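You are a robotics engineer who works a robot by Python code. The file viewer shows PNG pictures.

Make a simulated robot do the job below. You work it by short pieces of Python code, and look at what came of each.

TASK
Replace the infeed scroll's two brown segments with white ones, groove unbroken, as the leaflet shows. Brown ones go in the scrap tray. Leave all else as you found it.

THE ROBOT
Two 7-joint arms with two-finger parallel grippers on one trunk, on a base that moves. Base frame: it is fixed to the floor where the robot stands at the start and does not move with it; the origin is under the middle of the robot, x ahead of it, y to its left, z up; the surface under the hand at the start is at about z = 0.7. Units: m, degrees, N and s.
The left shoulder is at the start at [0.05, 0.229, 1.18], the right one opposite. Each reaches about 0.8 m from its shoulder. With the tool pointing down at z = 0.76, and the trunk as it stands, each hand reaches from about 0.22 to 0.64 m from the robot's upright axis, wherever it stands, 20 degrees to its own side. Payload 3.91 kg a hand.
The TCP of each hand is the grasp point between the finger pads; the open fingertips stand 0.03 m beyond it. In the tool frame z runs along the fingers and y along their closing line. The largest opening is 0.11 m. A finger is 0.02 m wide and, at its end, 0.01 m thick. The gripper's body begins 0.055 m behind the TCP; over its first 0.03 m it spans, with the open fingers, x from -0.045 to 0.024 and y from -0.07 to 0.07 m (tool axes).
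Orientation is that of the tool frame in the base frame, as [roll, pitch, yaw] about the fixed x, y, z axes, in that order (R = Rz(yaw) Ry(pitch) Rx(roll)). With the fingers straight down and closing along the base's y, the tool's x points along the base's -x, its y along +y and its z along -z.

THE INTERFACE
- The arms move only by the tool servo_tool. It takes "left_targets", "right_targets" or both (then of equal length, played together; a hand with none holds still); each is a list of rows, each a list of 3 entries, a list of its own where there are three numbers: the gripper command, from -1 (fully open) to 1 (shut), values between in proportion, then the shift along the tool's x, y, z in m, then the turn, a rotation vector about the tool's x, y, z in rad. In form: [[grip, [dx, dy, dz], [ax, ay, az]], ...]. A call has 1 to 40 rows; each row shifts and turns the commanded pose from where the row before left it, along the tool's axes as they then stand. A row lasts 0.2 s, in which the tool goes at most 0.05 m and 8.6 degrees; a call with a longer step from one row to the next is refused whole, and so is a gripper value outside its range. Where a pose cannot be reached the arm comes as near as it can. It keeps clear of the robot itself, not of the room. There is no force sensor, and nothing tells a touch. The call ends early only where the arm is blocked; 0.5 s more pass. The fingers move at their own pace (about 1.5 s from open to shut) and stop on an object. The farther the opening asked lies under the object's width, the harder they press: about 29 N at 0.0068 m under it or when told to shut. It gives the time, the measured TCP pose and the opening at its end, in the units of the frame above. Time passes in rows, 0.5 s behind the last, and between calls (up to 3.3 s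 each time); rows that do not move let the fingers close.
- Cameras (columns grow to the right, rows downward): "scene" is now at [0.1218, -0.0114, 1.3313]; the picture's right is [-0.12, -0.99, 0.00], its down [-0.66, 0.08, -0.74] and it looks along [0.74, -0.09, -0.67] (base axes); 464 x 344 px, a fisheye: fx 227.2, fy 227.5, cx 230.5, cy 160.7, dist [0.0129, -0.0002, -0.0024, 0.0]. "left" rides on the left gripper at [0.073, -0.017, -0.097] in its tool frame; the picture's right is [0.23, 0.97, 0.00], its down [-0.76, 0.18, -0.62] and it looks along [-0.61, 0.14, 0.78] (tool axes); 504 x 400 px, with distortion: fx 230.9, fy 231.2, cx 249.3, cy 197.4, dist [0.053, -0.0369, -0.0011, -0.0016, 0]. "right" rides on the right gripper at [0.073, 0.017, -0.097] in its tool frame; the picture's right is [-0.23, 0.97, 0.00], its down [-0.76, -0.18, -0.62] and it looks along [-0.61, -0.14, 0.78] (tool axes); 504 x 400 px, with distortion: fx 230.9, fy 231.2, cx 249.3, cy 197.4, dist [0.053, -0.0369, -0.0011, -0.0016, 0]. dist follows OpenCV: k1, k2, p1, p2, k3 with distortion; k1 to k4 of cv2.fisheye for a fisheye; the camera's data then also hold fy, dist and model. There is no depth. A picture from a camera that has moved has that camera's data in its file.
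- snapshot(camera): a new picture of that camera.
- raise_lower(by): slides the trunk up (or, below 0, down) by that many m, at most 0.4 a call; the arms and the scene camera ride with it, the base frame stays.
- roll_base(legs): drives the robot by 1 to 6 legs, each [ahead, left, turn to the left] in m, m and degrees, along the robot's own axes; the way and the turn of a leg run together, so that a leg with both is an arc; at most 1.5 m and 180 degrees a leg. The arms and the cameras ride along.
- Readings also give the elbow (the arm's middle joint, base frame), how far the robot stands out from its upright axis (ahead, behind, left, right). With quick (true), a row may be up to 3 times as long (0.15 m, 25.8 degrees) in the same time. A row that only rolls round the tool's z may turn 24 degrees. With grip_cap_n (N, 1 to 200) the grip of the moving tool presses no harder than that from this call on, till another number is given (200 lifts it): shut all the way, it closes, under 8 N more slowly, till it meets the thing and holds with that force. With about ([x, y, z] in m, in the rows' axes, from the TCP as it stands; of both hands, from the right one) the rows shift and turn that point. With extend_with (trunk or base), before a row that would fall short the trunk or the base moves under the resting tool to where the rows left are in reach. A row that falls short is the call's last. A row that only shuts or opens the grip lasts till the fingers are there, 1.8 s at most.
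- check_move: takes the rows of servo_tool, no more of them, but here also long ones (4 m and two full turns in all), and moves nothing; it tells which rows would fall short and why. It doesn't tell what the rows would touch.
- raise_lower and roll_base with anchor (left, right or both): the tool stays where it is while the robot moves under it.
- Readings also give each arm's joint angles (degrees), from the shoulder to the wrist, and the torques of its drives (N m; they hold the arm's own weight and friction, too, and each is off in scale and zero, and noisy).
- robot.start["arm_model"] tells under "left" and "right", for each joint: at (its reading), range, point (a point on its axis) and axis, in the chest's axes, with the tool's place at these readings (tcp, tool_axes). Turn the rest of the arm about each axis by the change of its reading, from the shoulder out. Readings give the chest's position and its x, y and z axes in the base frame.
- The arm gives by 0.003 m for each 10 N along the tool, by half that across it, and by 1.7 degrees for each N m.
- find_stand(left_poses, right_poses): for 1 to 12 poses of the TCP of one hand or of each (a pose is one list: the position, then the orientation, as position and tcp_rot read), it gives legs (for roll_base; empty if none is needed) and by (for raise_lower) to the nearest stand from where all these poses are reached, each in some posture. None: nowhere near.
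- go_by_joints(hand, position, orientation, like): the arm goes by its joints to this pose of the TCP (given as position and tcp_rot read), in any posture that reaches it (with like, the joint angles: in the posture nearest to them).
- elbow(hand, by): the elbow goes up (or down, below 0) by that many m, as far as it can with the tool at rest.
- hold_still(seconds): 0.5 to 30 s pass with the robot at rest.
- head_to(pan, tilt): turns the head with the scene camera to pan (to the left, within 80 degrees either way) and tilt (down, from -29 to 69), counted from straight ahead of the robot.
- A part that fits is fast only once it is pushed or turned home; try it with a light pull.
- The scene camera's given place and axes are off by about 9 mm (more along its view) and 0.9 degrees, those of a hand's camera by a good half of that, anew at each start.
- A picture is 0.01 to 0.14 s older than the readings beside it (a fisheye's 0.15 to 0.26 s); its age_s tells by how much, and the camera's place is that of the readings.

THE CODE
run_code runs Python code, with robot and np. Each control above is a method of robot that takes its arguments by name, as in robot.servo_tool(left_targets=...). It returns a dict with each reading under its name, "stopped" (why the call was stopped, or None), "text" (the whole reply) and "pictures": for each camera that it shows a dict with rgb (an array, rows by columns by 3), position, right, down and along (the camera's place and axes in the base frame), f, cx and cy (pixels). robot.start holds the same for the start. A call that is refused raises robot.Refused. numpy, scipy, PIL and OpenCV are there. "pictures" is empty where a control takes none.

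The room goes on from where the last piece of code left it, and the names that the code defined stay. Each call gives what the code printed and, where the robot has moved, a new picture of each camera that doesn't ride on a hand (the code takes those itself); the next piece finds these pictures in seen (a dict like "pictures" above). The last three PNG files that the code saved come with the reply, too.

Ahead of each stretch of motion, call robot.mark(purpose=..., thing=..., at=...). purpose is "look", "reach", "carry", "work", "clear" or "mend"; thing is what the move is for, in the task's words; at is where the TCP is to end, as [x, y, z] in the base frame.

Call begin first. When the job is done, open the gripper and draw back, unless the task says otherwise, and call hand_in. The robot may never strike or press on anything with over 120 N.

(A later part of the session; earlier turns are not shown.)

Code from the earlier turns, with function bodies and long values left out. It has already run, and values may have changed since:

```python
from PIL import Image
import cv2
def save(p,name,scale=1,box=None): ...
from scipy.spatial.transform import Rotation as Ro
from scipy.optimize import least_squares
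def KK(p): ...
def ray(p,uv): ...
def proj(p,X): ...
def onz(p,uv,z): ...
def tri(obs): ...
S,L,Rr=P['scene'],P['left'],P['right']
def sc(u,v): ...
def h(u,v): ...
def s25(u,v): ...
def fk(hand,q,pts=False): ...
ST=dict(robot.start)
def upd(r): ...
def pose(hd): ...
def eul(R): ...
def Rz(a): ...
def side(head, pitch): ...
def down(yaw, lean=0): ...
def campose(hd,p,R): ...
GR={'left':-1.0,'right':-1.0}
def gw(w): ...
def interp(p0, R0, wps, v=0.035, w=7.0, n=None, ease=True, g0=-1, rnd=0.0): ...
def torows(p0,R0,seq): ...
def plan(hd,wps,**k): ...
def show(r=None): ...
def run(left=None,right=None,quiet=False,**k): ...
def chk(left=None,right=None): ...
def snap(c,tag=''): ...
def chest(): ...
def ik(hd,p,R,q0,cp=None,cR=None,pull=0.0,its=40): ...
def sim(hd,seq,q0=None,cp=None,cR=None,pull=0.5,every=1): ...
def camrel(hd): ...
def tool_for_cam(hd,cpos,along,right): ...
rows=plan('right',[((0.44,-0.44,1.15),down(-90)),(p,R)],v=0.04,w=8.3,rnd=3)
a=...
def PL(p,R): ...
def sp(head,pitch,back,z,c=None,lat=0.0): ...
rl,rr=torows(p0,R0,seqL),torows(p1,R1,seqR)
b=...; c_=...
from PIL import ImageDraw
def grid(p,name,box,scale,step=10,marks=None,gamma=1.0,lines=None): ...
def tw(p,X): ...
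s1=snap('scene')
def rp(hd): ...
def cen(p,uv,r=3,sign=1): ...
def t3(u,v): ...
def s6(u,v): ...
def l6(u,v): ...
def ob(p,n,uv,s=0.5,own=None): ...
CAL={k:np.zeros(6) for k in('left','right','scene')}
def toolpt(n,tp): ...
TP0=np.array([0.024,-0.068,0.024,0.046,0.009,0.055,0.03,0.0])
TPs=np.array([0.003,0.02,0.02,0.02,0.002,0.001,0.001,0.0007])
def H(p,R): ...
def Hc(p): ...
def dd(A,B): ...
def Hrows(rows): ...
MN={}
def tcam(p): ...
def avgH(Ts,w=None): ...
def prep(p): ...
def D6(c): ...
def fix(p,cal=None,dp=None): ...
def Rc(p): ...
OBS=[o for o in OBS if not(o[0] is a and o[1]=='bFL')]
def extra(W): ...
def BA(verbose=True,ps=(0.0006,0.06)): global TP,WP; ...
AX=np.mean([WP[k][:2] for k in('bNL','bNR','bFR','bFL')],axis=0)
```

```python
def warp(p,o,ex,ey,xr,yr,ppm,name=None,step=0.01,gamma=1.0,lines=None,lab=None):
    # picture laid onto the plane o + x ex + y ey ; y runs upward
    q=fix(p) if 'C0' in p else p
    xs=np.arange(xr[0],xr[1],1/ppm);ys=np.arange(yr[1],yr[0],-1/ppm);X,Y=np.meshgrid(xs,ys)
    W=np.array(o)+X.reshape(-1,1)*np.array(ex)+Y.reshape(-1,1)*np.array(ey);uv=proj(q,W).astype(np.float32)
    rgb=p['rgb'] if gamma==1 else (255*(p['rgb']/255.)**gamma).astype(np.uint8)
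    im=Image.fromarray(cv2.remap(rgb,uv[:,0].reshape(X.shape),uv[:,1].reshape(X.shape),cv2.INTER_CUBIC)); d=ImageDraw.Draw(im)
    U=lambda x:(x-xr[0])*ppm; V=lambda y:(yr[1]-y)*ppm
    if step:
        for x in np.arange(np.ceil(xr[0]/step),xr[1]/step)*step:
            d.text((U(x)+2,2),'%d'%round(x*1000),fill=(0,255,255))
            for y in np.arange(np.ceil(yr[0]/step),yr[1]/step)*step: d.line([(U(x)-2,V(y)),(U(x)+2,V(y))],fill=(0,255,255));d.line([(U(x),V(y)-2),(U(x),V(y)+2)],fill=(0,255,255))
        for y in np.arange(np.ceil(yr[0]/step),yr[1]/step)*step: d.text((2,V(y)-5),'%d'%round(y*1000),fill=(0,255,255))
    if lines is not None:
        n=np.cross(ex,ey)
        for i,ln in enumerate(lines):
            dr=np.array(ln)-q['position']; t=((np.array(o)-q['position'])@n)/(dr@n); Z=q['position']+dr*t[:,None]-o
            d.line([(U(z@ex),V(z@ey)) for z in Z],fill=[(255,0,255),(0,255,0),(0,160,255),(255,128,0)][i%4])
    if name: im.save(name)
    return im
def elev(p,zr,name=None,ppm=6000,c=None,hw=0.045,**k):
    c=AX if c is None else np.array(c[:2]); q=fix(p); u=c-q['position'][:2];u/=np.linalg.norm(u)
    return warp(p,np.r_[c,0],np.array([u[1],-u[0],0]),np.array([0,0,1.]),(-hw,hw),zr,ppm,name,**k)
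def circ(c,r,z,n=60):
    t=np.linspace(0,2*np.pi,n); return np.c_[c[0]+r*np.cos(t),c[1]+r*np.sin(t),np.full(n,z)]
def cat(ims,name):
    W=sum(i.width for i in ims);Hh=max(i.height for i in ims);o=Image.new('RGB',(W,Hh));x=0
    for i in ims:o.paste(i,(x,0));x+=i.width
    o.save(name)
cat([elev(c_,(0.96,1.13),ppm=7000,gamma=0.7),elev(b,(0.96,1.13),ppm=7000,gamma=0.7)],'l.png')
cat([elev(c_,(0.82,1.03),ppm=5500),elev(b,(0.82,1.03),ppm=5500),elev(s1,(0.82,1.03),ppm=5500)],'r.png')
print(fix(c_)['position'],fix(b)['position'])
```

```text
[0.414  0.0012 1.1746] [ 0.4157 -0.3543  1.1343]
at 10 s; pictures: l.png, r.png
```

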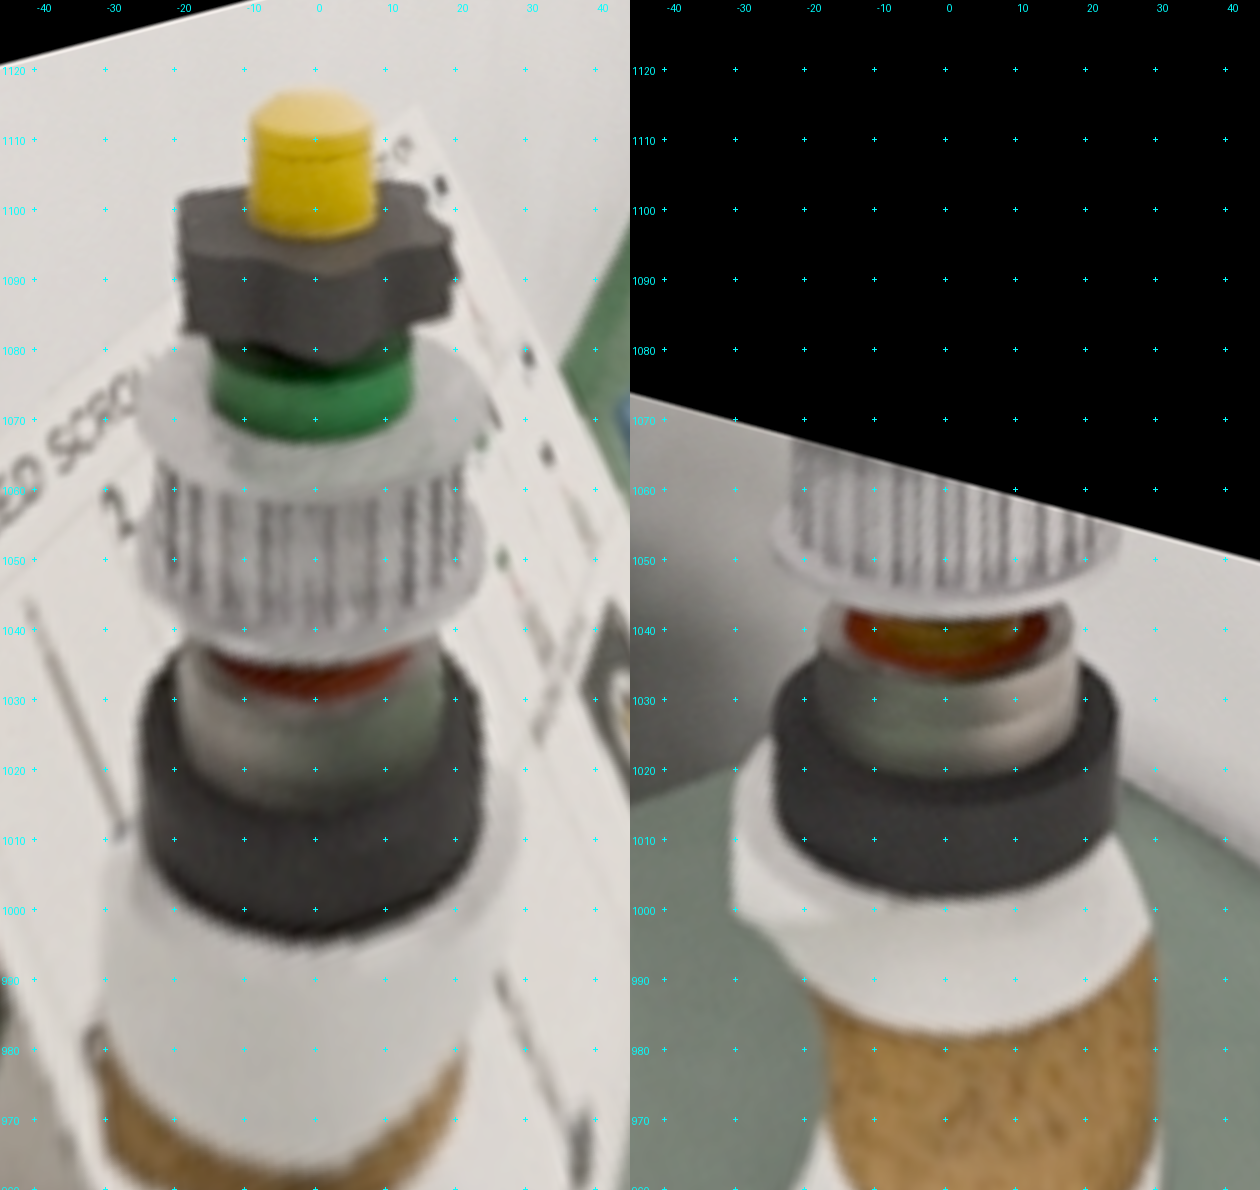

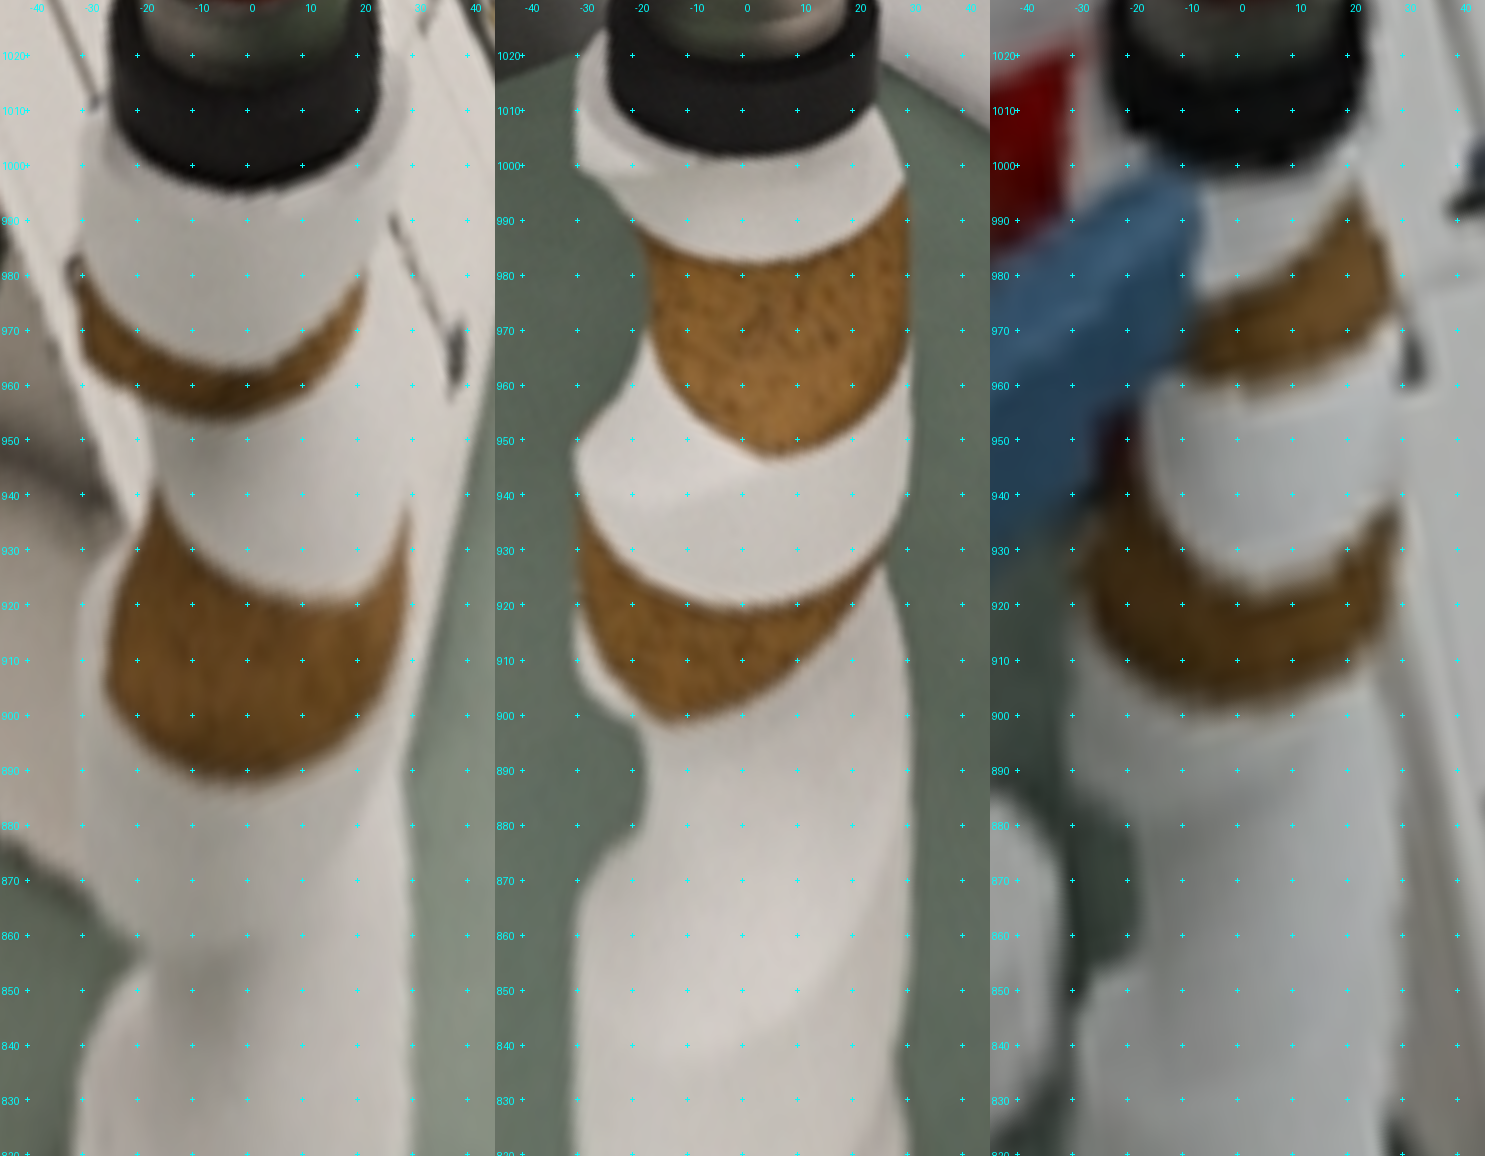

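```python
def top(p,c,z,hw=0.045,ppm=4000,name=None,**k):
    # seen from above: base x points up, base y to the left
    return warp(p,np.r_[c[0],c[1],z],np.array([0,-1.,0]),np.array([1.,0,0]),(-hw,hw),(-hw,hw),ppm,name,**k)
w1,w2=WP['w1'],WP['w2']
cat([top(p,w1,w1[2]) for p in(c_,b,L,Rr)],'l.png')
cat([top(p,w2,w2[2]) for p in(L,Rr,S)],'r.png')
```

```text
at 10 s; pictures: l.png, r.png
```

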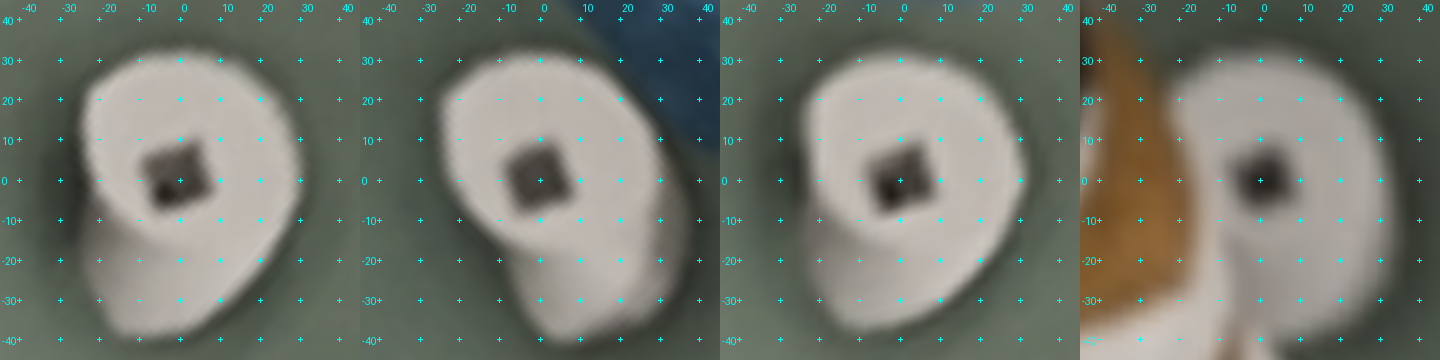

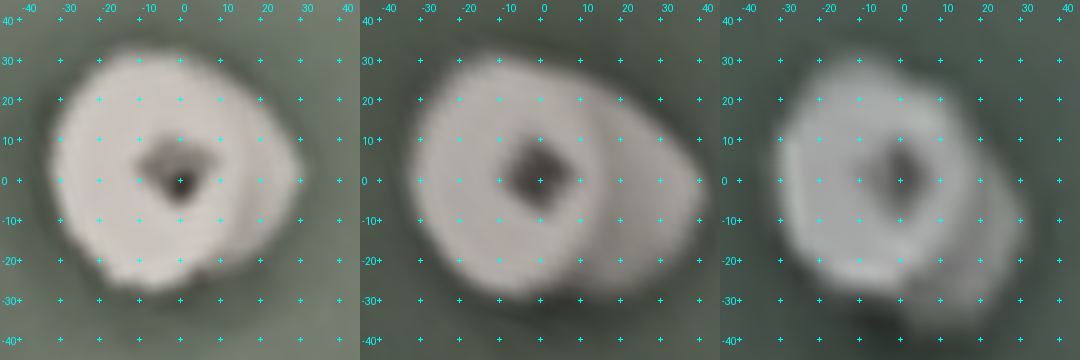

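```python
def rprof(phi,al,r0,pw,R=0.030):
    d=np.abs((phi+180)%360-180); u=np.clip((180-d)/(180-al),0,1); return r0+(R-r0)*u**pw
PH=np.arange(0,360,5.)
def section(c,z,lobe,al,r0,pw,R=0.03):
    ph=np.sort(np.r_[PH,al,360-al]); r=rprof(ph,al,r0,pw,R); t=np.radians(ph+lobe); return np.c_[c[0]+r*np.cos(t),c[1]+r*np.sin(t),np.full(len(t),z)]
def paint(q,layers,box,ss=4):
    im=np.zeros(((box[3]-box[1])*ss,(box[2]-box[0])*ss),np.uint8)
    for poly,v in layers:
        uv=(proj(q,poly)-box[:2]+.5)*ss-.5; cv2.fillPoly(im,[np.round(uv*16).astype(np.int32)],int(v),shift=4)
    return im
def scroll_layers(x,n=8,sl=14):
    cx,cy,zt,hh,lobe,al,r0,pw,R=x; out=[]
    for k in range(n-1,-1,-1):
        for s in np.linspace(1,0,sl): out.append((section((cx,cy),zt-(k+s)*hh,lobe-90*(k+s),al,r0,pw,R),2 if k in(1,3) else 1))
    for z in np.linspace(zt,zt+0.012,5): out.append((circ((cx,cy),0.0245,z),3))
    return out
def brown(p):
    f=p['rgb'].astype(float); return np.clip(((f[...,0]-f[...,2])/(f.sum(2)+1)-0.05)/0.2,0,1)
def white(p,lo,hi):
    f=p['rgb'].astype(float); return np.clip((f[...,2]-lo)/(hi-lo),0,1)
def boxof(q,X,m=6):
    uv=proj(q,X); return np.array([max(0,int(uv[:,0].min())-m),max(0,int(uv[:,1].min())-m),min(q['rgb'].shape[1],int(uv[:,0].max())+m),min(q['rgb'].shape[0],int(uv[:,1].max())+m)])
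views=[]
for p in(b,c_,L,Rr):
    q=fix(p); bx=boxof(q,np.r_[circ(AX,0.032,0.92),circ(AX,0.032,0.998)],2); 
    B=brown(p)[bx[1]:bx[3],bx[0]:bx[2]]; views.append((q,bx,B))
def down_(m,ss=4): return cv2.resize(m.astype(np.float32),None,fx=1/ss,fy=1/ss,interpolation=cv2.INTER_AREA)
qb=fix(b); bxw=boxof(qb,np.r_[circ(AX,0.035,0.87),circ(AX,0.035,0.998)],2); Wb=np.maximum(white(b,95,165),brown(b))[bxw[1]:bxw[3],bxw[0]:bxw[2]]
def res(x):
    Ly=scroll_layers(x); r=[]
    for q,bx,B in views[:3]: r.append((cv2.GaussianBlur(down_(paint(q,Ly,bx)==2),(0,0),1.1)-cv2.GaussianBlur(B.astype(np.float32),(0,0),0.7)).ravel())
    m=paint(qb,Ly,bxw); r.append(((cv2.GaussianBlur(down_(m>0),(0,0),1.1)-cv2.GaussianBlur(Wb.astype(np.float32),(0,0),0.7))*(cv2.dilate(down_(m==3),np.ones((5,5)))==0))[:-12].ravel())
    return np.concatenate(r)
def gn(res,x0,st,its=12,lam=0.02):
    x=np.array(x0,float);st=np.array(st,float);r=res(x)
    for _ in range(its):
        J=np.array([(res(x+st*e)-res(x-st*e))/2 for e in np.eye(len(x))]).T; A=J.T@J
        for l in(lam*0.1,lam,lam*10,lam*100):
            xn=x-st*np.linalg.solve(A+l*np.diag(np.diag(A))+1e-9*np.eye(len(x)),J.T@r); rn=res(xn)
            if rn@rn<r@r: break
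        else: break
        x,r=xn,rn
    return x,r@r
for lb in(142,):
    xs,cs=gn(res,[*AX,1.016,0.0225,lb,50,0.018,2,0.03],[3e-4,3e-4,3e-4,1e-4,2,2,3e-4,0.1,3e-4],15); print(xs,cs)
ln=[section(xs[:2],xs[2]-k*xs[3],xs[4]-90*k,*xs[5:]) for k in range(6)]
cat([elev(p,(0.86,1.03),ppm=5500,lines=ln,step=0) for p in(c_,b,L)],'l.png')
```

```text
[  0.5146  -0.1777   1.0159   0.0217 140.5406  72.8407   0.0168   2.6227   0.0298] 145.40005
at 10 s; pictures: l.png
```

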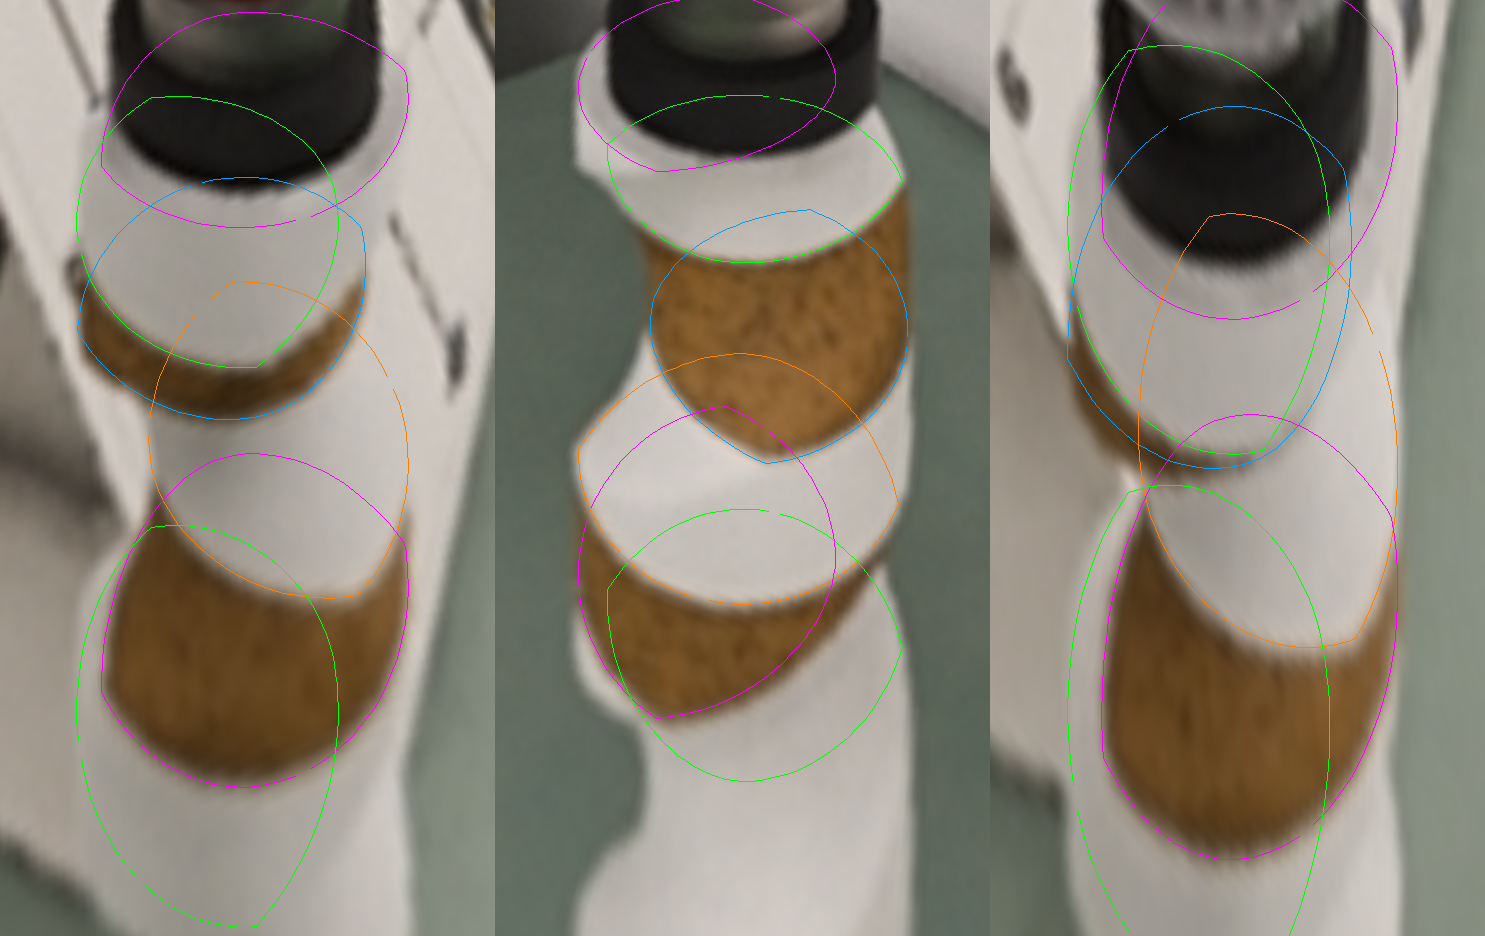

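```python
SH=(xs[5],xs[6],xs[7],0.03); HS=0.022
def seg_layers(c,zt,lobe,sl=12): return [(section(c,zt-s*HS,lobe-90*s,*SH),1) for s in np.linspace(1,0,sl)]
def fitseg(ps,x0,st=(4e-4,4e-4,4e-4,2),fixz=True):
    V=[]
    for p in ps:
        q=fix(p);bx=boxof(q,np.r_[circ(x0,0.036,x0[2]),circ(x0,0.036,x0[2]-HS)],2)
        f=p['rgb'][bx[1]:bx[3],bx[0]:bx[2]].astype(np.float32); ch=f[...,0]-0.6*f[...,1]
        lo,hi=np.percentile(ch,15),np.percentile(ch,92); W=np.clip((ch-lo-0.15*(hi-lo))/(0.55*(hi-lo)),0,1)
        hole=down_(paint(q,[(circ(x0,0.014,x0[2]),1)],bx))>0; W[hole]=1
        V.append((q,bx,cv2.GaussianBlur(W,(0,0),0.6)))
    def res(y):
        x=[y[0],y[1],x0[2],y[2]]
        Ly=seg_layers(x[:2],x[2],x[3]); return np.concatenate([(cv2.GaussianBlur(down_(paint(q,Ly,bx)),(0,0),1.0)-W).ravel() for q,bx,W in V])
    y,c=gn(res,[x0[0],x0[1],x0[3]],[st[0],st[1],st[3]],10); return np.array([y[0],y[1],x0[2],y[2]]),c
for l0 in(-25,65,155,-115): print(fitseg([c_,L],[w1[0],w1[1],0.7235,l0]))
for l0 in(90,0,180,-90): print(fitseg([Rr,L],[w2[0],w2[1],0.7235,l0]))
grid(b,'r.png',(0,0,504,400),2.5,0,gamma=0.6); grid(c_,'l.png',(0,0,504,400),2.5,0,gamma=0.7)
```

```text
(array([  0.6613,  -0.1634,   0.7235, -20.5231]), np.float32(19.187336))
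(array([  0.6613,  -0.1634,   0.7235, -20.094 ]), np.float32(19.19661))
(array([  0.667 ,  -0.1739,   0.7235, 137.5069]), np.float32(140.89963))
(array([  0.6613,  -0.1634,   0.7235, -20.8552]), np.float32(19.37094))
(array([ 0.7196,  0.1696,  0.7235, 93.5689]), np.float32(6.63363))
(array([ 0.7196,  0.1695,  0.7235, 94.5411]), np.float32(6.586726))
(array([ 0.7196,  0.1694,  0.7235, 95.2106]), np.float32(6.6956887))
(array([   0.7293,    0.1743,    0.7235, -146.763 ]), np.float32(48.2606))
at 10 s; pictures: r.png, l.png
```

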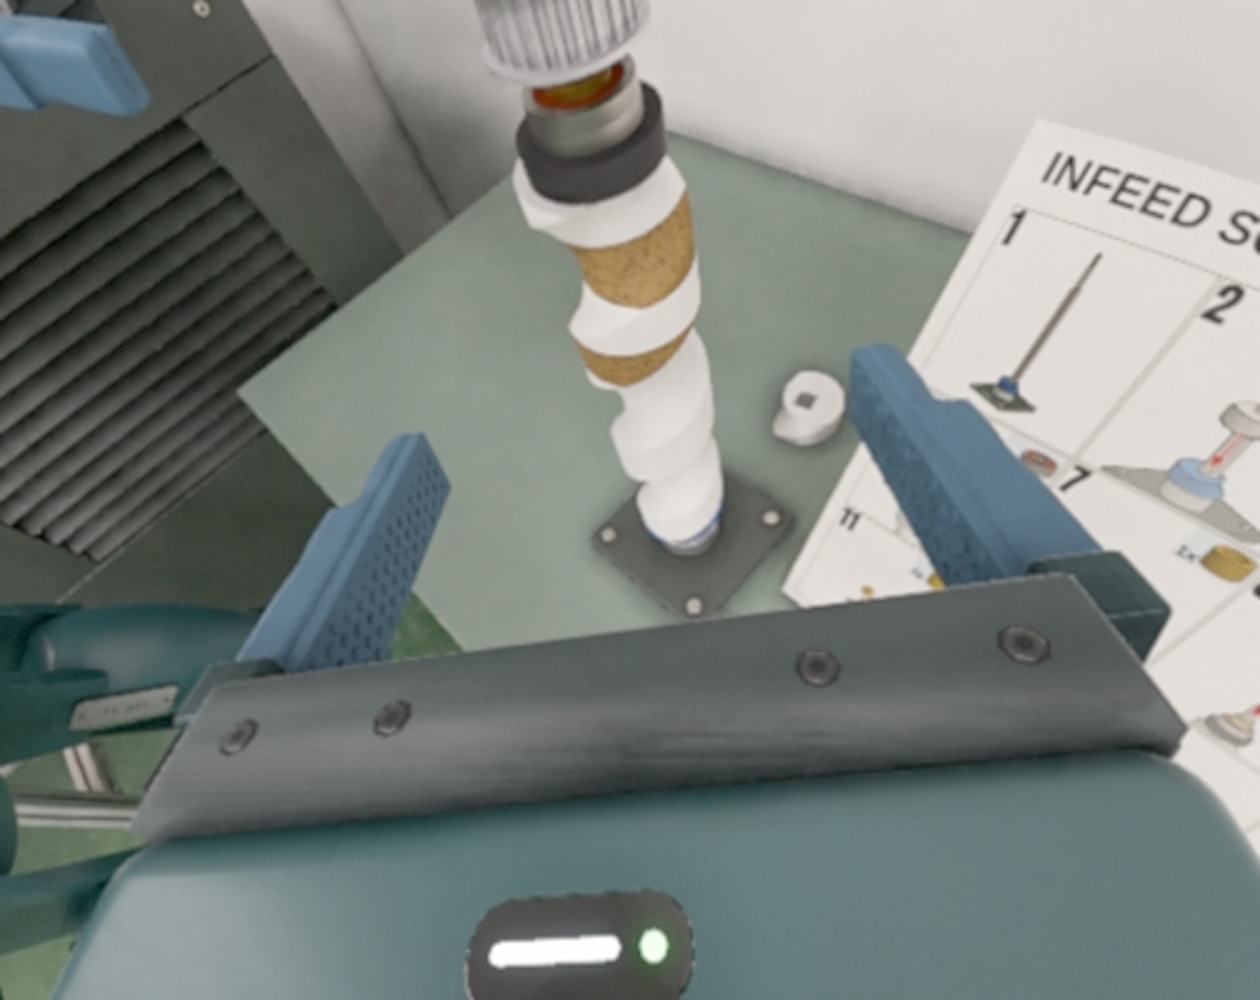

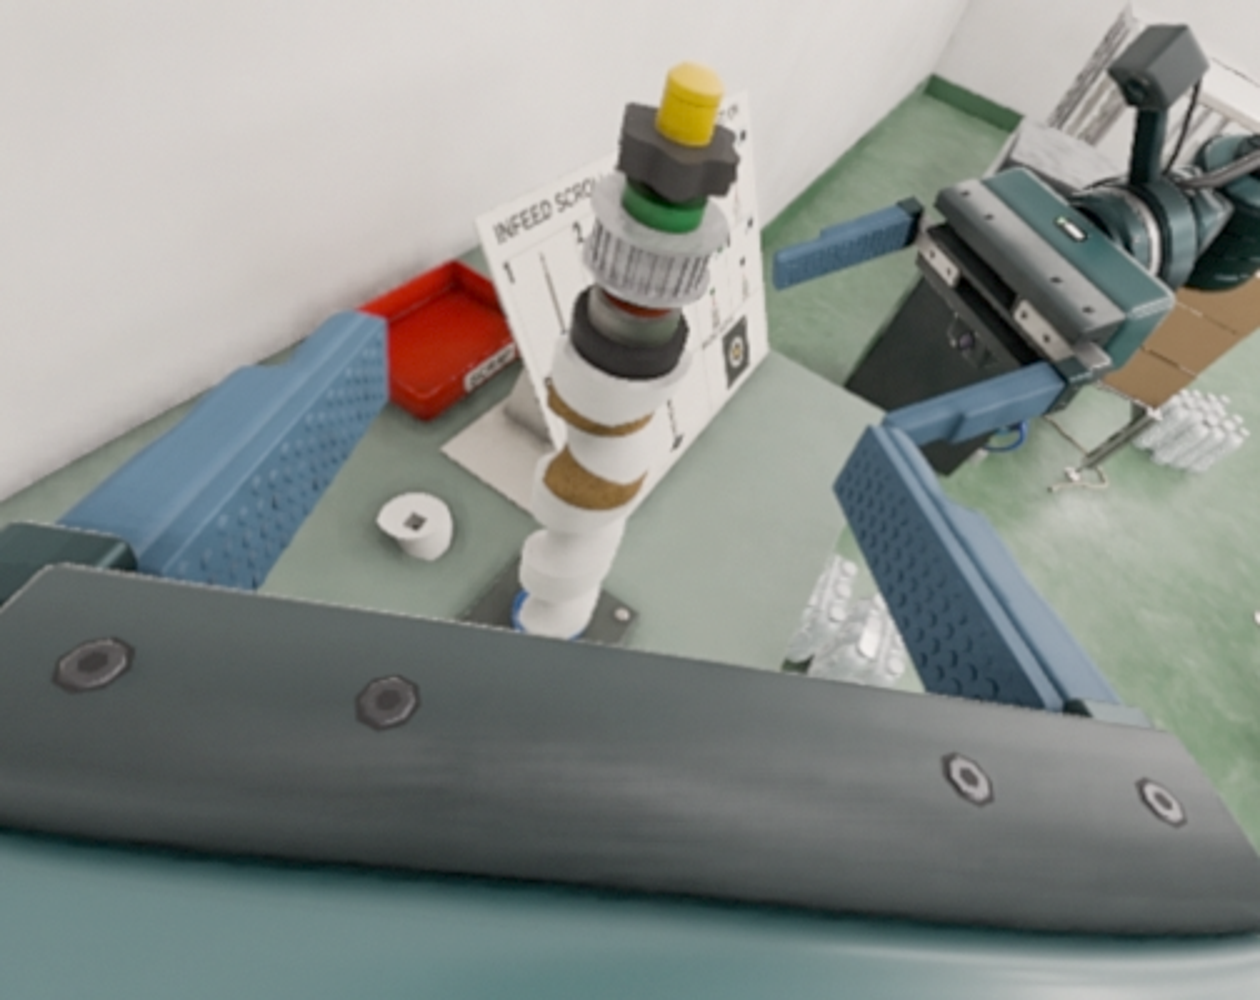

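```python
CMD={'left':c_['T'].copy(),'right':b['T'].copy()}; VAR={'left':0.25,'right':0.25}
CUR={'left':c_,'right':b}; HIST=[]
def cpose(hd): return CMD[hd][:3,3].copy(),CMD[hd][:3,:3].copy()
def fkH(hd,st=None):
    st=st or ST; T,RT=fk(hd,st[hd+'_joint angles']); x,y,hh=st['robot x, y, heading']
    A=np.array(st['chest axes'],float).T; u,s,vt=np.linalg.svd(A)
    return H(np.array(st['chest position'],float),u@vt)@H(T,RT)
def look(hd,tag=''):
    p=prep(snap(hd,tag)); p['q']=np.array(ST[hd+'_joint angles']); p['fk']=fkH(hd); p['w']=ST[hd+'_grip_width']; p['tq']=np.array(ST[hd+'_joint torques']); p['chest']=np.array(ST['chest position'])
    p['Tm']=p['T'].copy(); CUR[hd]=p; return p
def seqof(hd,wps,**k):
    p0,R0=cpose(hd); return interp(p0,R0,wps,g0=GR[hd],**k)
def plan(hd,wps,**k):
    return torows(*cpose(hd),seqof(hd,wps,**k))
def go(left=None,right=None,free=True,check=True,tag='',**k):
    if check:
        n=max(len(left or []),len(right or [])); aa={}
        for hd,rw in(('left',left),('right',right)):
            if rw: aa[hd+'_targets']=list(rw)+[[rw[-1][0],[0,0,0],[0,0,0]]]*(n-len(rw))
        t=robot.check_move(**aa)['text']
        if 'every row is in reach' not in t: print(t); raise RuntimeError('not in reach')
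    r=run(left,right,quiet=True,**k)
    for hd,rw in(('left',left),('right',right)):
        if not rw: continue
        CMD[hd]=CMD[hd]@Hrows(rw); p=look(hd,tag); e=dd(CMD[hd],p['Tm'])
        path=sum(np.linalg.norm(x[1])+0.1*np.linalg.norm(x[2]) for x in rw)
        if r['stopped']: CMD[hd]=p['Tm'].copy(); VAR[hd]=0.25
        elif free and path>1e-4:
            VAR[hd]+=0.01+min(path,0.4)*0.3; g=VAR[hd]/(VAR[hd]+0.25); VAR[hd]*=1-g
            CMD[hd]=avgH([CMD[hd],p['Tm']],[1-g+1e-9,g]); p['T']=CMD[hd].copy(); p['C0']=p['T']@MN[hd]
        p['cmd']=CMD[hd].copy(); HIST.append(p)
        print(hd,'at',CMD[hd][:3,3],'w',p['w'],'meas-cmd',e,'fk-cmd',dd(CMD[hd],p['fk'])[:3],'q',p['q'].round().astype(int).tolist(),'tq',p['tq'].tolist())
    print('t',ST['time_s'],'chest',ST['chest position'])
    if r['stopped']: raise RuntimeError('stopped')
    return r
def mark(purpose,thing,at): robot.mark(purpose=purpose,thing=thing,at=[float(x) for x in at])
def hold(g,n=1): return [[float(g),[0,0,0],[0,0,0]] for _ in range(n)]
def A3(z,c=None): return np.r_[(AX if c is None else np.array(c[:2])),z]
AX=np.array([0.5144,-0.1780])
wps=[((0.455,-0.275,1.13),side(68,52),gw(0.08)),(A3(1.168),side(90,90),gw(0.045))]
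sq=seqof('right',wps,v=0.035,w=7.5,rnd=1.5); sim('right',sq,every=2)
rows=plan('right',wps,v=0.035,w=7.5,rnd=1.5); chk(right=rows)
for p,R,g in sq:
    w=(1-g)/2*0.11; tips=np.array([p+R@np.array([x,y,0.03]) for x in(-.01,.01) for y in np.linspace(-w/2-.01,w/2+.01,5)]); 
    print(np.round(np.min(np.hypot(*(tips[:,:2]-AX).T)),3),round(tips[:,2].min(),3),end=' | ')
```

```text
0 [ 0.44  -0.29   1.033] [-55.  89.  43. 114. -35.  33. -71.] err 0.0 el [ 0.07 -0.54  1.17]
2 [ 0.447 -0.283  1.079] [-42.  97.  41. 112. -48.  47. -51.] err 0.0 el [ 0.1  -0.53  1.21]
4 [ 0.456 -0.271  1.119] [-37. 111.  41. 106. -46.  58. -46.] err 0.0 el [ 0.14 -0.51  1.27]
6 [ 0.472 -0.247  1.141] [-37. 125.  43.  99. -44.  65. -47.] err 0.0 el [ 0.18 -0.47  1.32]
8 [ 0.491 -0.216  1.153] [-41. 139.  47.  91. -45.  73. -49.] err 0.0 el [ 0.22 -0.42  1.35]
10 [ 0.51  -0.186  1.165] [-55. 146.  68.  81. -60.  91. -45.] err 0.0 el [ 0.28 -0.39  1.33]
11 [ 0.514 -0.178  1.168] [-65. 146.  84.  80. -71. 101. -43.] err 5.9 el [ 0.3  -0.38  1.29]
right hand would fall short: row 12 (row 12: joint 1, 2 at its end (1 is at the shoulder); short by 0.004 m and 1.0 degrees; another posture of the arm reaches the last pose; with extend_with the robot looks for a place from which the rows are in reach)
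0.103 1.01 | 0.099 1.031 | 0.095 1.052 | 0.091 1.073 | 0.082 1.089 | 0.071 1.101 | 0.056 1.108 | 0.04 1.114 | 0.024 1.12 | 0.012 1.127 | 0.006 1.134 | 0.01 1.138 |
at 10 s; pictures: scene
```

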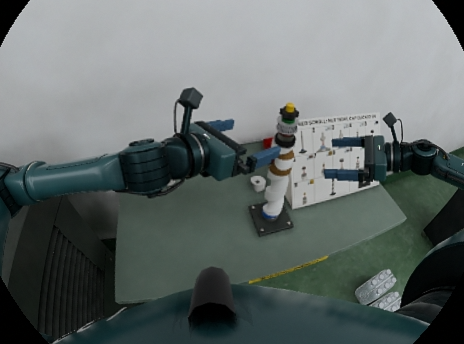

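```python
def fs(**k):
    try: return robot.find_stand(**{h_+'_poses':[PL(*x) for x in v] for h_,v in k.items()})['text'].replace('\n',' ')
    except Exception as e: return 'ERR '+str(e)
for x in(0.75,0.85,0.92): print(x,fs(left=[((x,0.1,0.76),side(0,90))],right=[((x,-0.1,0.76),side(0,90))]))
Lp=[sp(-83,35,0.015,0.95),sp(-83,35,0.015,1.15),sp(-66,35,0.015,0.73,w1),sp(-41,35,0.015,0.73,w2),((0.84,-0.27,0.76),side(-70,40))]
Rp=[(A3(1.16),side(60,90)),sp(7,35,0.015,0.97),sp(7,35,0.015,1.15),((0.42,-0.4,0.735),side(0,90))]
print(fs(left=Lp,right=Rp)); print(fs(left=Lp)); print(fs(right=Rp))
# tray corners
def t25(u,v): return ((u+.5)/2.5-.5,(v+.5)/2.5-.5)
print(tri([(fix(c_),t3(546,313)),(fix(L),l6(352,1040))]))
for uv in[(546,313),(503,478),(432,374),(615,405)]: print(onz(fix(c_),t3(*uv),0.735))
print(onz(fix(c_),t3(510,503),0.702))
cat([top(p,(0.84,-0.33),0.735,0.16,1500,step=0.02) for p in(c_,L,S)],'l.png')
```

```text
0.75 legs: [[0.15, 0.0, 0.0]] by: -0.2
0.85 legs: None by: None
0.92 legs: None by: None
legs: None by: None
legs: [[0.075, -0.075, 0.0], [0.0, 0.0, -60.0]] by: -0.3
legs: [] by: 0.0
(array([ 0.9299, -0.4445,  0.7229]), [array([-0.,  0.]), array([-0., -0.])])
[ 0.9161 -0.4327  0.735 ]
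[ 0.7637 -0.2526  0.735 ]
[ 0.8983 -0.2875  0.735 ]
[ 0.7757 -0.3908  0.735 ]
[ 0.7635 -0.2571  0.702 ]
at 10 s; pictures: scene, l.png
```

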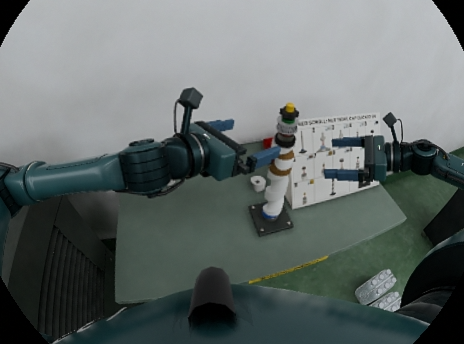

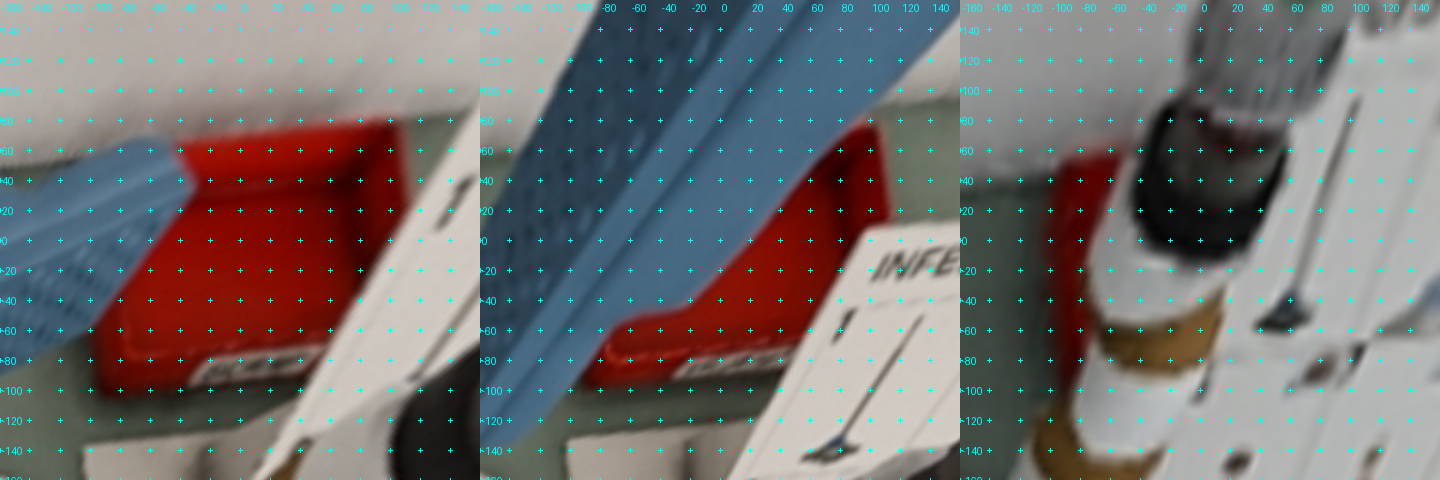

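```python
mark('reach',"the scroll's cap",A3(1.168))
r=upd(robot.raise_lower(by=0.09,anchor='both')); show()
def resync(hds=('left','right')):
    for hd in hds:
        p=look(hd); print(hd,'moved',dd(CMD[hd],p['Tm'])); CMD[hd]=p['Tm'].copy(); VAR[hd]=0.25; p['cmd']=CMD[hd].copy(); HIST.append(p)
resync()
for psi in(20,60):
    wps=[((0.455,-0.275,1.13),side((55+psi)/2,52),gw(0.08)),(A3(1.168),side(psi,90),gw(0.045))]
    sq=seqof('right',wps,v=0.035,w=7.5,rnd=1.5); sim('right',sq,every=2)
    chk(right=plan('right',wps,v=0.035,w=7.5,rnd=1.5))
```

```text
left [ 0.4417 -0.0654  1.085 ] [179.7 -75.2 -54.5] w 0.11 q [  44.   30.  -68.  118. -164.   35.   38.] el [0.25 0.37 1.08]
right [ 0.4392 -0.2923  1.0198] [179.5 -68.1  55.7] w 0.11 q [ -68.  102.   28.  106.   23.   29. -134.] el [ 0.13 -0.53  1.28]
t 11.9 stopped None chest [-0.0002, 0.0001, 1.2707] [-0.0004, -0.0026, 0.3]
left moved [ 0.52  0.14 -1.54 -0.16 -0.01 -0.08]
right moved [ 0.84 -0.1  -1.46 -0.03 -0.04 -0.08]
0 [ 0.441 -0.291  1.031] [ -56.  103.   18.  109.   20.   24. -129.] err 0.0 el [ 0.13 -0.53  1.3 ]
2 [ 0.447 -0.284  1.075] [ -30.  118.   -2.  118.   24.   12. -114.] err 0.0 el [ 0.14 -0.5   1.38]
4 [ 0.455 -0.274  1.115] [-24. 140.  -5. 122.  31.   9. -98.] err 0.0 el [ 0.17 -0.43  1.48]
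6 [ 0.47  -0.251  1.139] [-26. 146.   7. 117. -38.  20. -14.] err 0.0 el [ 0.18 -0.4   1.49]
8 [ 0.49  -0.218  1.152] [-36. 146.  27. 106. -52.  45.  11.] err 0.0 el [ 0.22 -0.39  1.47]
10 [ 0.509 -0.186  1.165] [-56. 146.  55.  90. -63.  74.  24.] err 0.0 el [ 0.28 -0.39  1.41]
11 [ 0.514 -0.178  1.168] [-65. 146.  68.  86. -69.  85.  27.] err 0.0 el [ 0.3  -0.39  1.38]
every row is in reach
0 [ 0.441 -0.29   1.032] [ -55.  104.   17.  108.   19.   26. -128.] err 0.0 el [ 0.13 -0.53  1.3 ]
2 [ 0.448 -0.283  1.082] [ -32.  123.   -1.  113.   18.   23. -112.] err 0.0 el [ 0.16 -0.49  1.4 ]
4 [ 0.459 -0.268  1.123] [-28. 143.  -3. 113.  14.  27. -93.] err 0.0 el [ 0.18 -0.41  1.48]
6 [ 0.477 -0.239  1.144] [-31. 146.  13. 107. -24.  36. -49.] err 0.0 el [ 0.2  -0.4   1.48]
8 [ 0.498 -0.204  1.158] [-44. 146.  37.  97. -49.  58. -24.] err 0.0 el [ 0.25 -0.39  1.45]
10 [ 0.514 -0.178  1.168] [-65. 146.  68.  86. -69.  85. -13.] err 0.0 el [ 0.3  -0.39  1.38]
every row is in reach
at 12 s; pictures: scene
```

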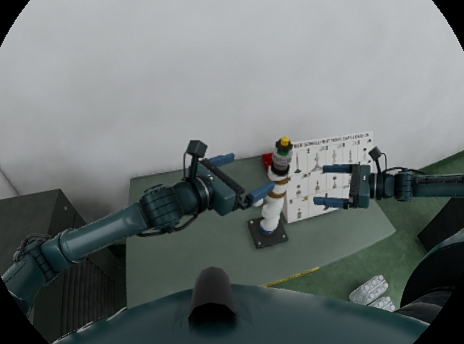

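```python
wps=[((0.458,-0.27,1.135),side(66,52),gw(0.08)),(A3(1.165),side(80,90),gw(0.045))]
mark('reach',"the scroll's cap",A3(1.1315))
go(right=plan('right',wps,v=0.035,w=7.5,rnd=1.5),tag='cap hover')
def over(p,lines,name=None,box=None,scale=4,gamma=0.8,m=15,marks=None):
    q=fix(p)
    if box is None: box=tuple(boxof(q,np.concatenate(lines),m))
    return grid(q,name,tuple(int(x) for x in box),scale,0,gamma=gamma,lines=[proj(q,l) for l in lines],marks=None if marks is None else proj(q,marks))
def fingers(p,w=None):
    w=p['w'] if w is None else w; T=p['T']; out=[]
    for s in(-1,1):
        y=s*(w/2+0.0005); X=np.array([[0.0094,y,-0.01],[0.0094,y,0.03],[-0.0094,y,0.03],[-0.0094,y,-0.01]]); out.append(X@T[:3,:3].T+T[:3,3])
    return out
pr=CUR['right']; pl=look('left')
lines=[circ(AX,0.009,1.113),circ(AX,0.009,1.099),circ(AX,0.025,1.074),circ(AX,0.021,1.099)]
over(pr,lines+fingers(pr),'r.png',scale=7); over(pl,lines+fingers(pr),'l.png',scale=7); save(pr,'r0.png',2)
```

```text
right at [ 0.5133 -0.1779  1.1648] w 0.0452 meas-cmd [-1.91  0.22 -0.39 -0.08  0.03 -0.09] fk-cmd [-0.79  1.04 -1.16] q [-65, 147, 68, 86, -69, 84, -32] tq [13.12, 0.51, 5.9, -2.15, -0.16, -0.02, 0.01]
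t 14.5 chest [-0.0005, 0.0002, 1.2711]
at 14 s; pictures: scene, r.png, l.png, r0.png
```

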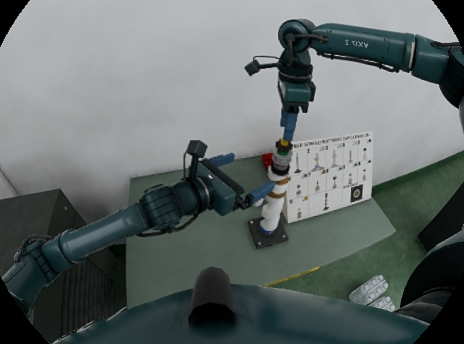

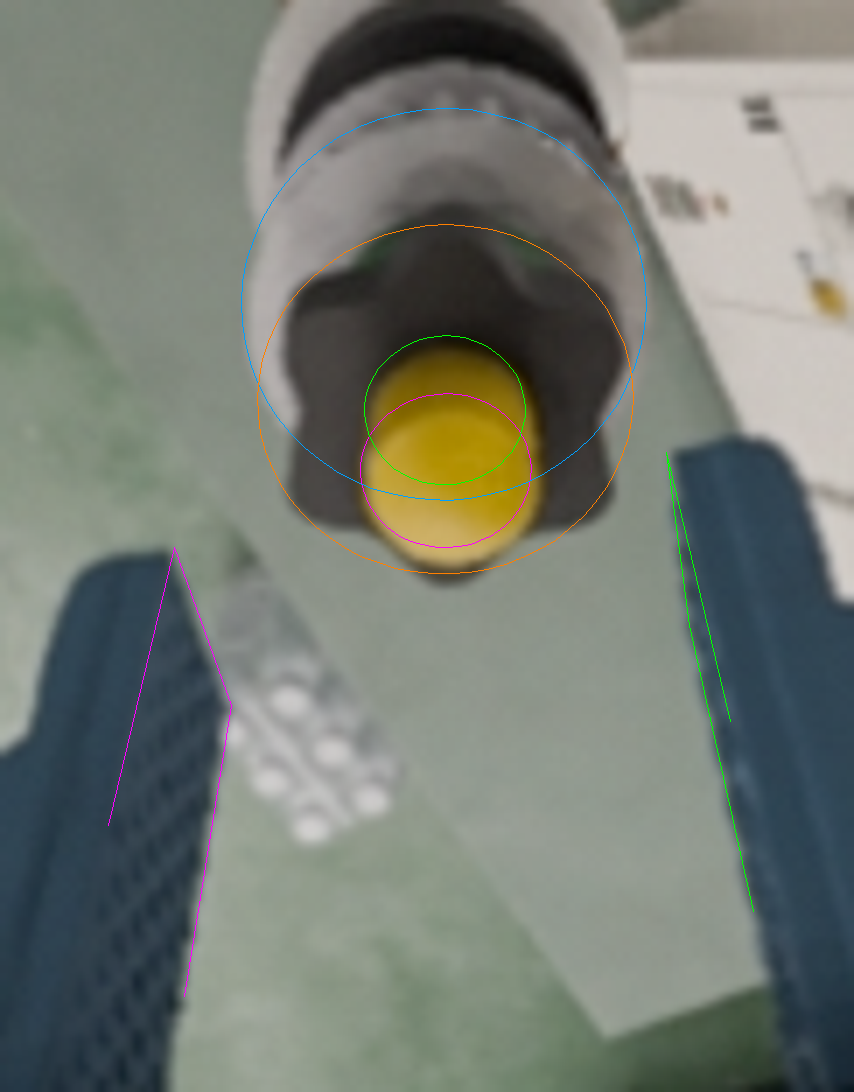

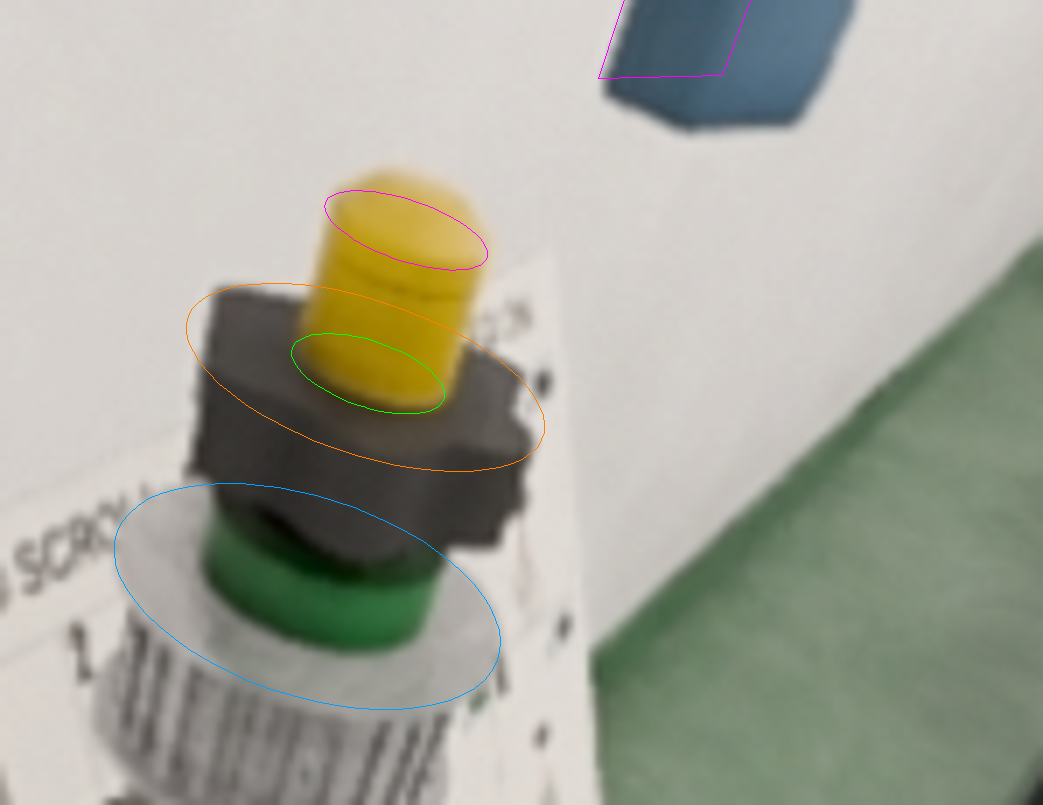

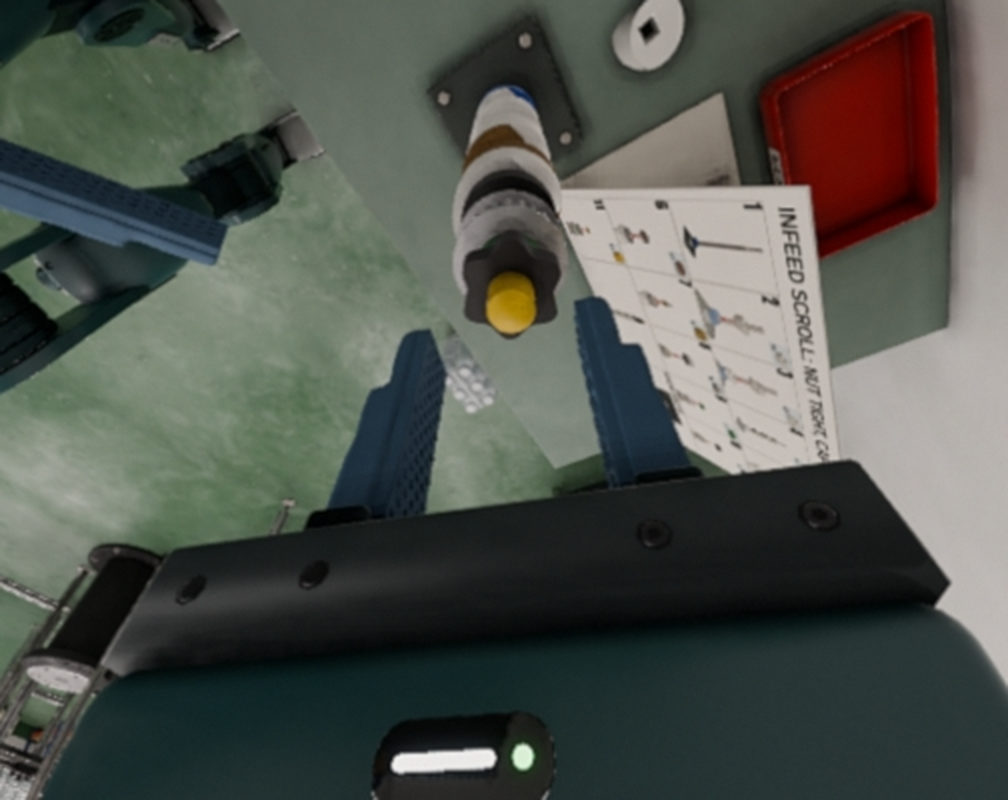

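```python
Rcap=side(80,90); pc=A3(1.1335)+Rcap@np.array([-0.0005,0.0006,0])
rows=plan('right',[(pc,Rcap,gw(0.036))],v=0.015)
go(right=rows+hold(gw(0.008),2),tag='cap grip',grip_cap_n=30)
pr=CUR['right']; pl=look('left')
over(pr,lines+fingers(pr),'r.png',scale=6); over(pl,lines+fingers(pr),'l.png',scale=6)
```

```text
right at [ 0.515  -0.1789  1.1338] w 0.0167 meas-cmd [ 0.29 -0.65  0.77 -0.22  0.12 -0.21] fk-cmd [-0.55  0.53  0.65] q [-67, 147, 65, 87, -70, 80, -32] tq [13.1, 0.44, 5.58, -2.19, -0.12, -0.14, -0.01]
t 16.2 chest [-0.0003, 0.0001, 1.2711]
at 16 s; pictures: scene, r.png, l.png
```

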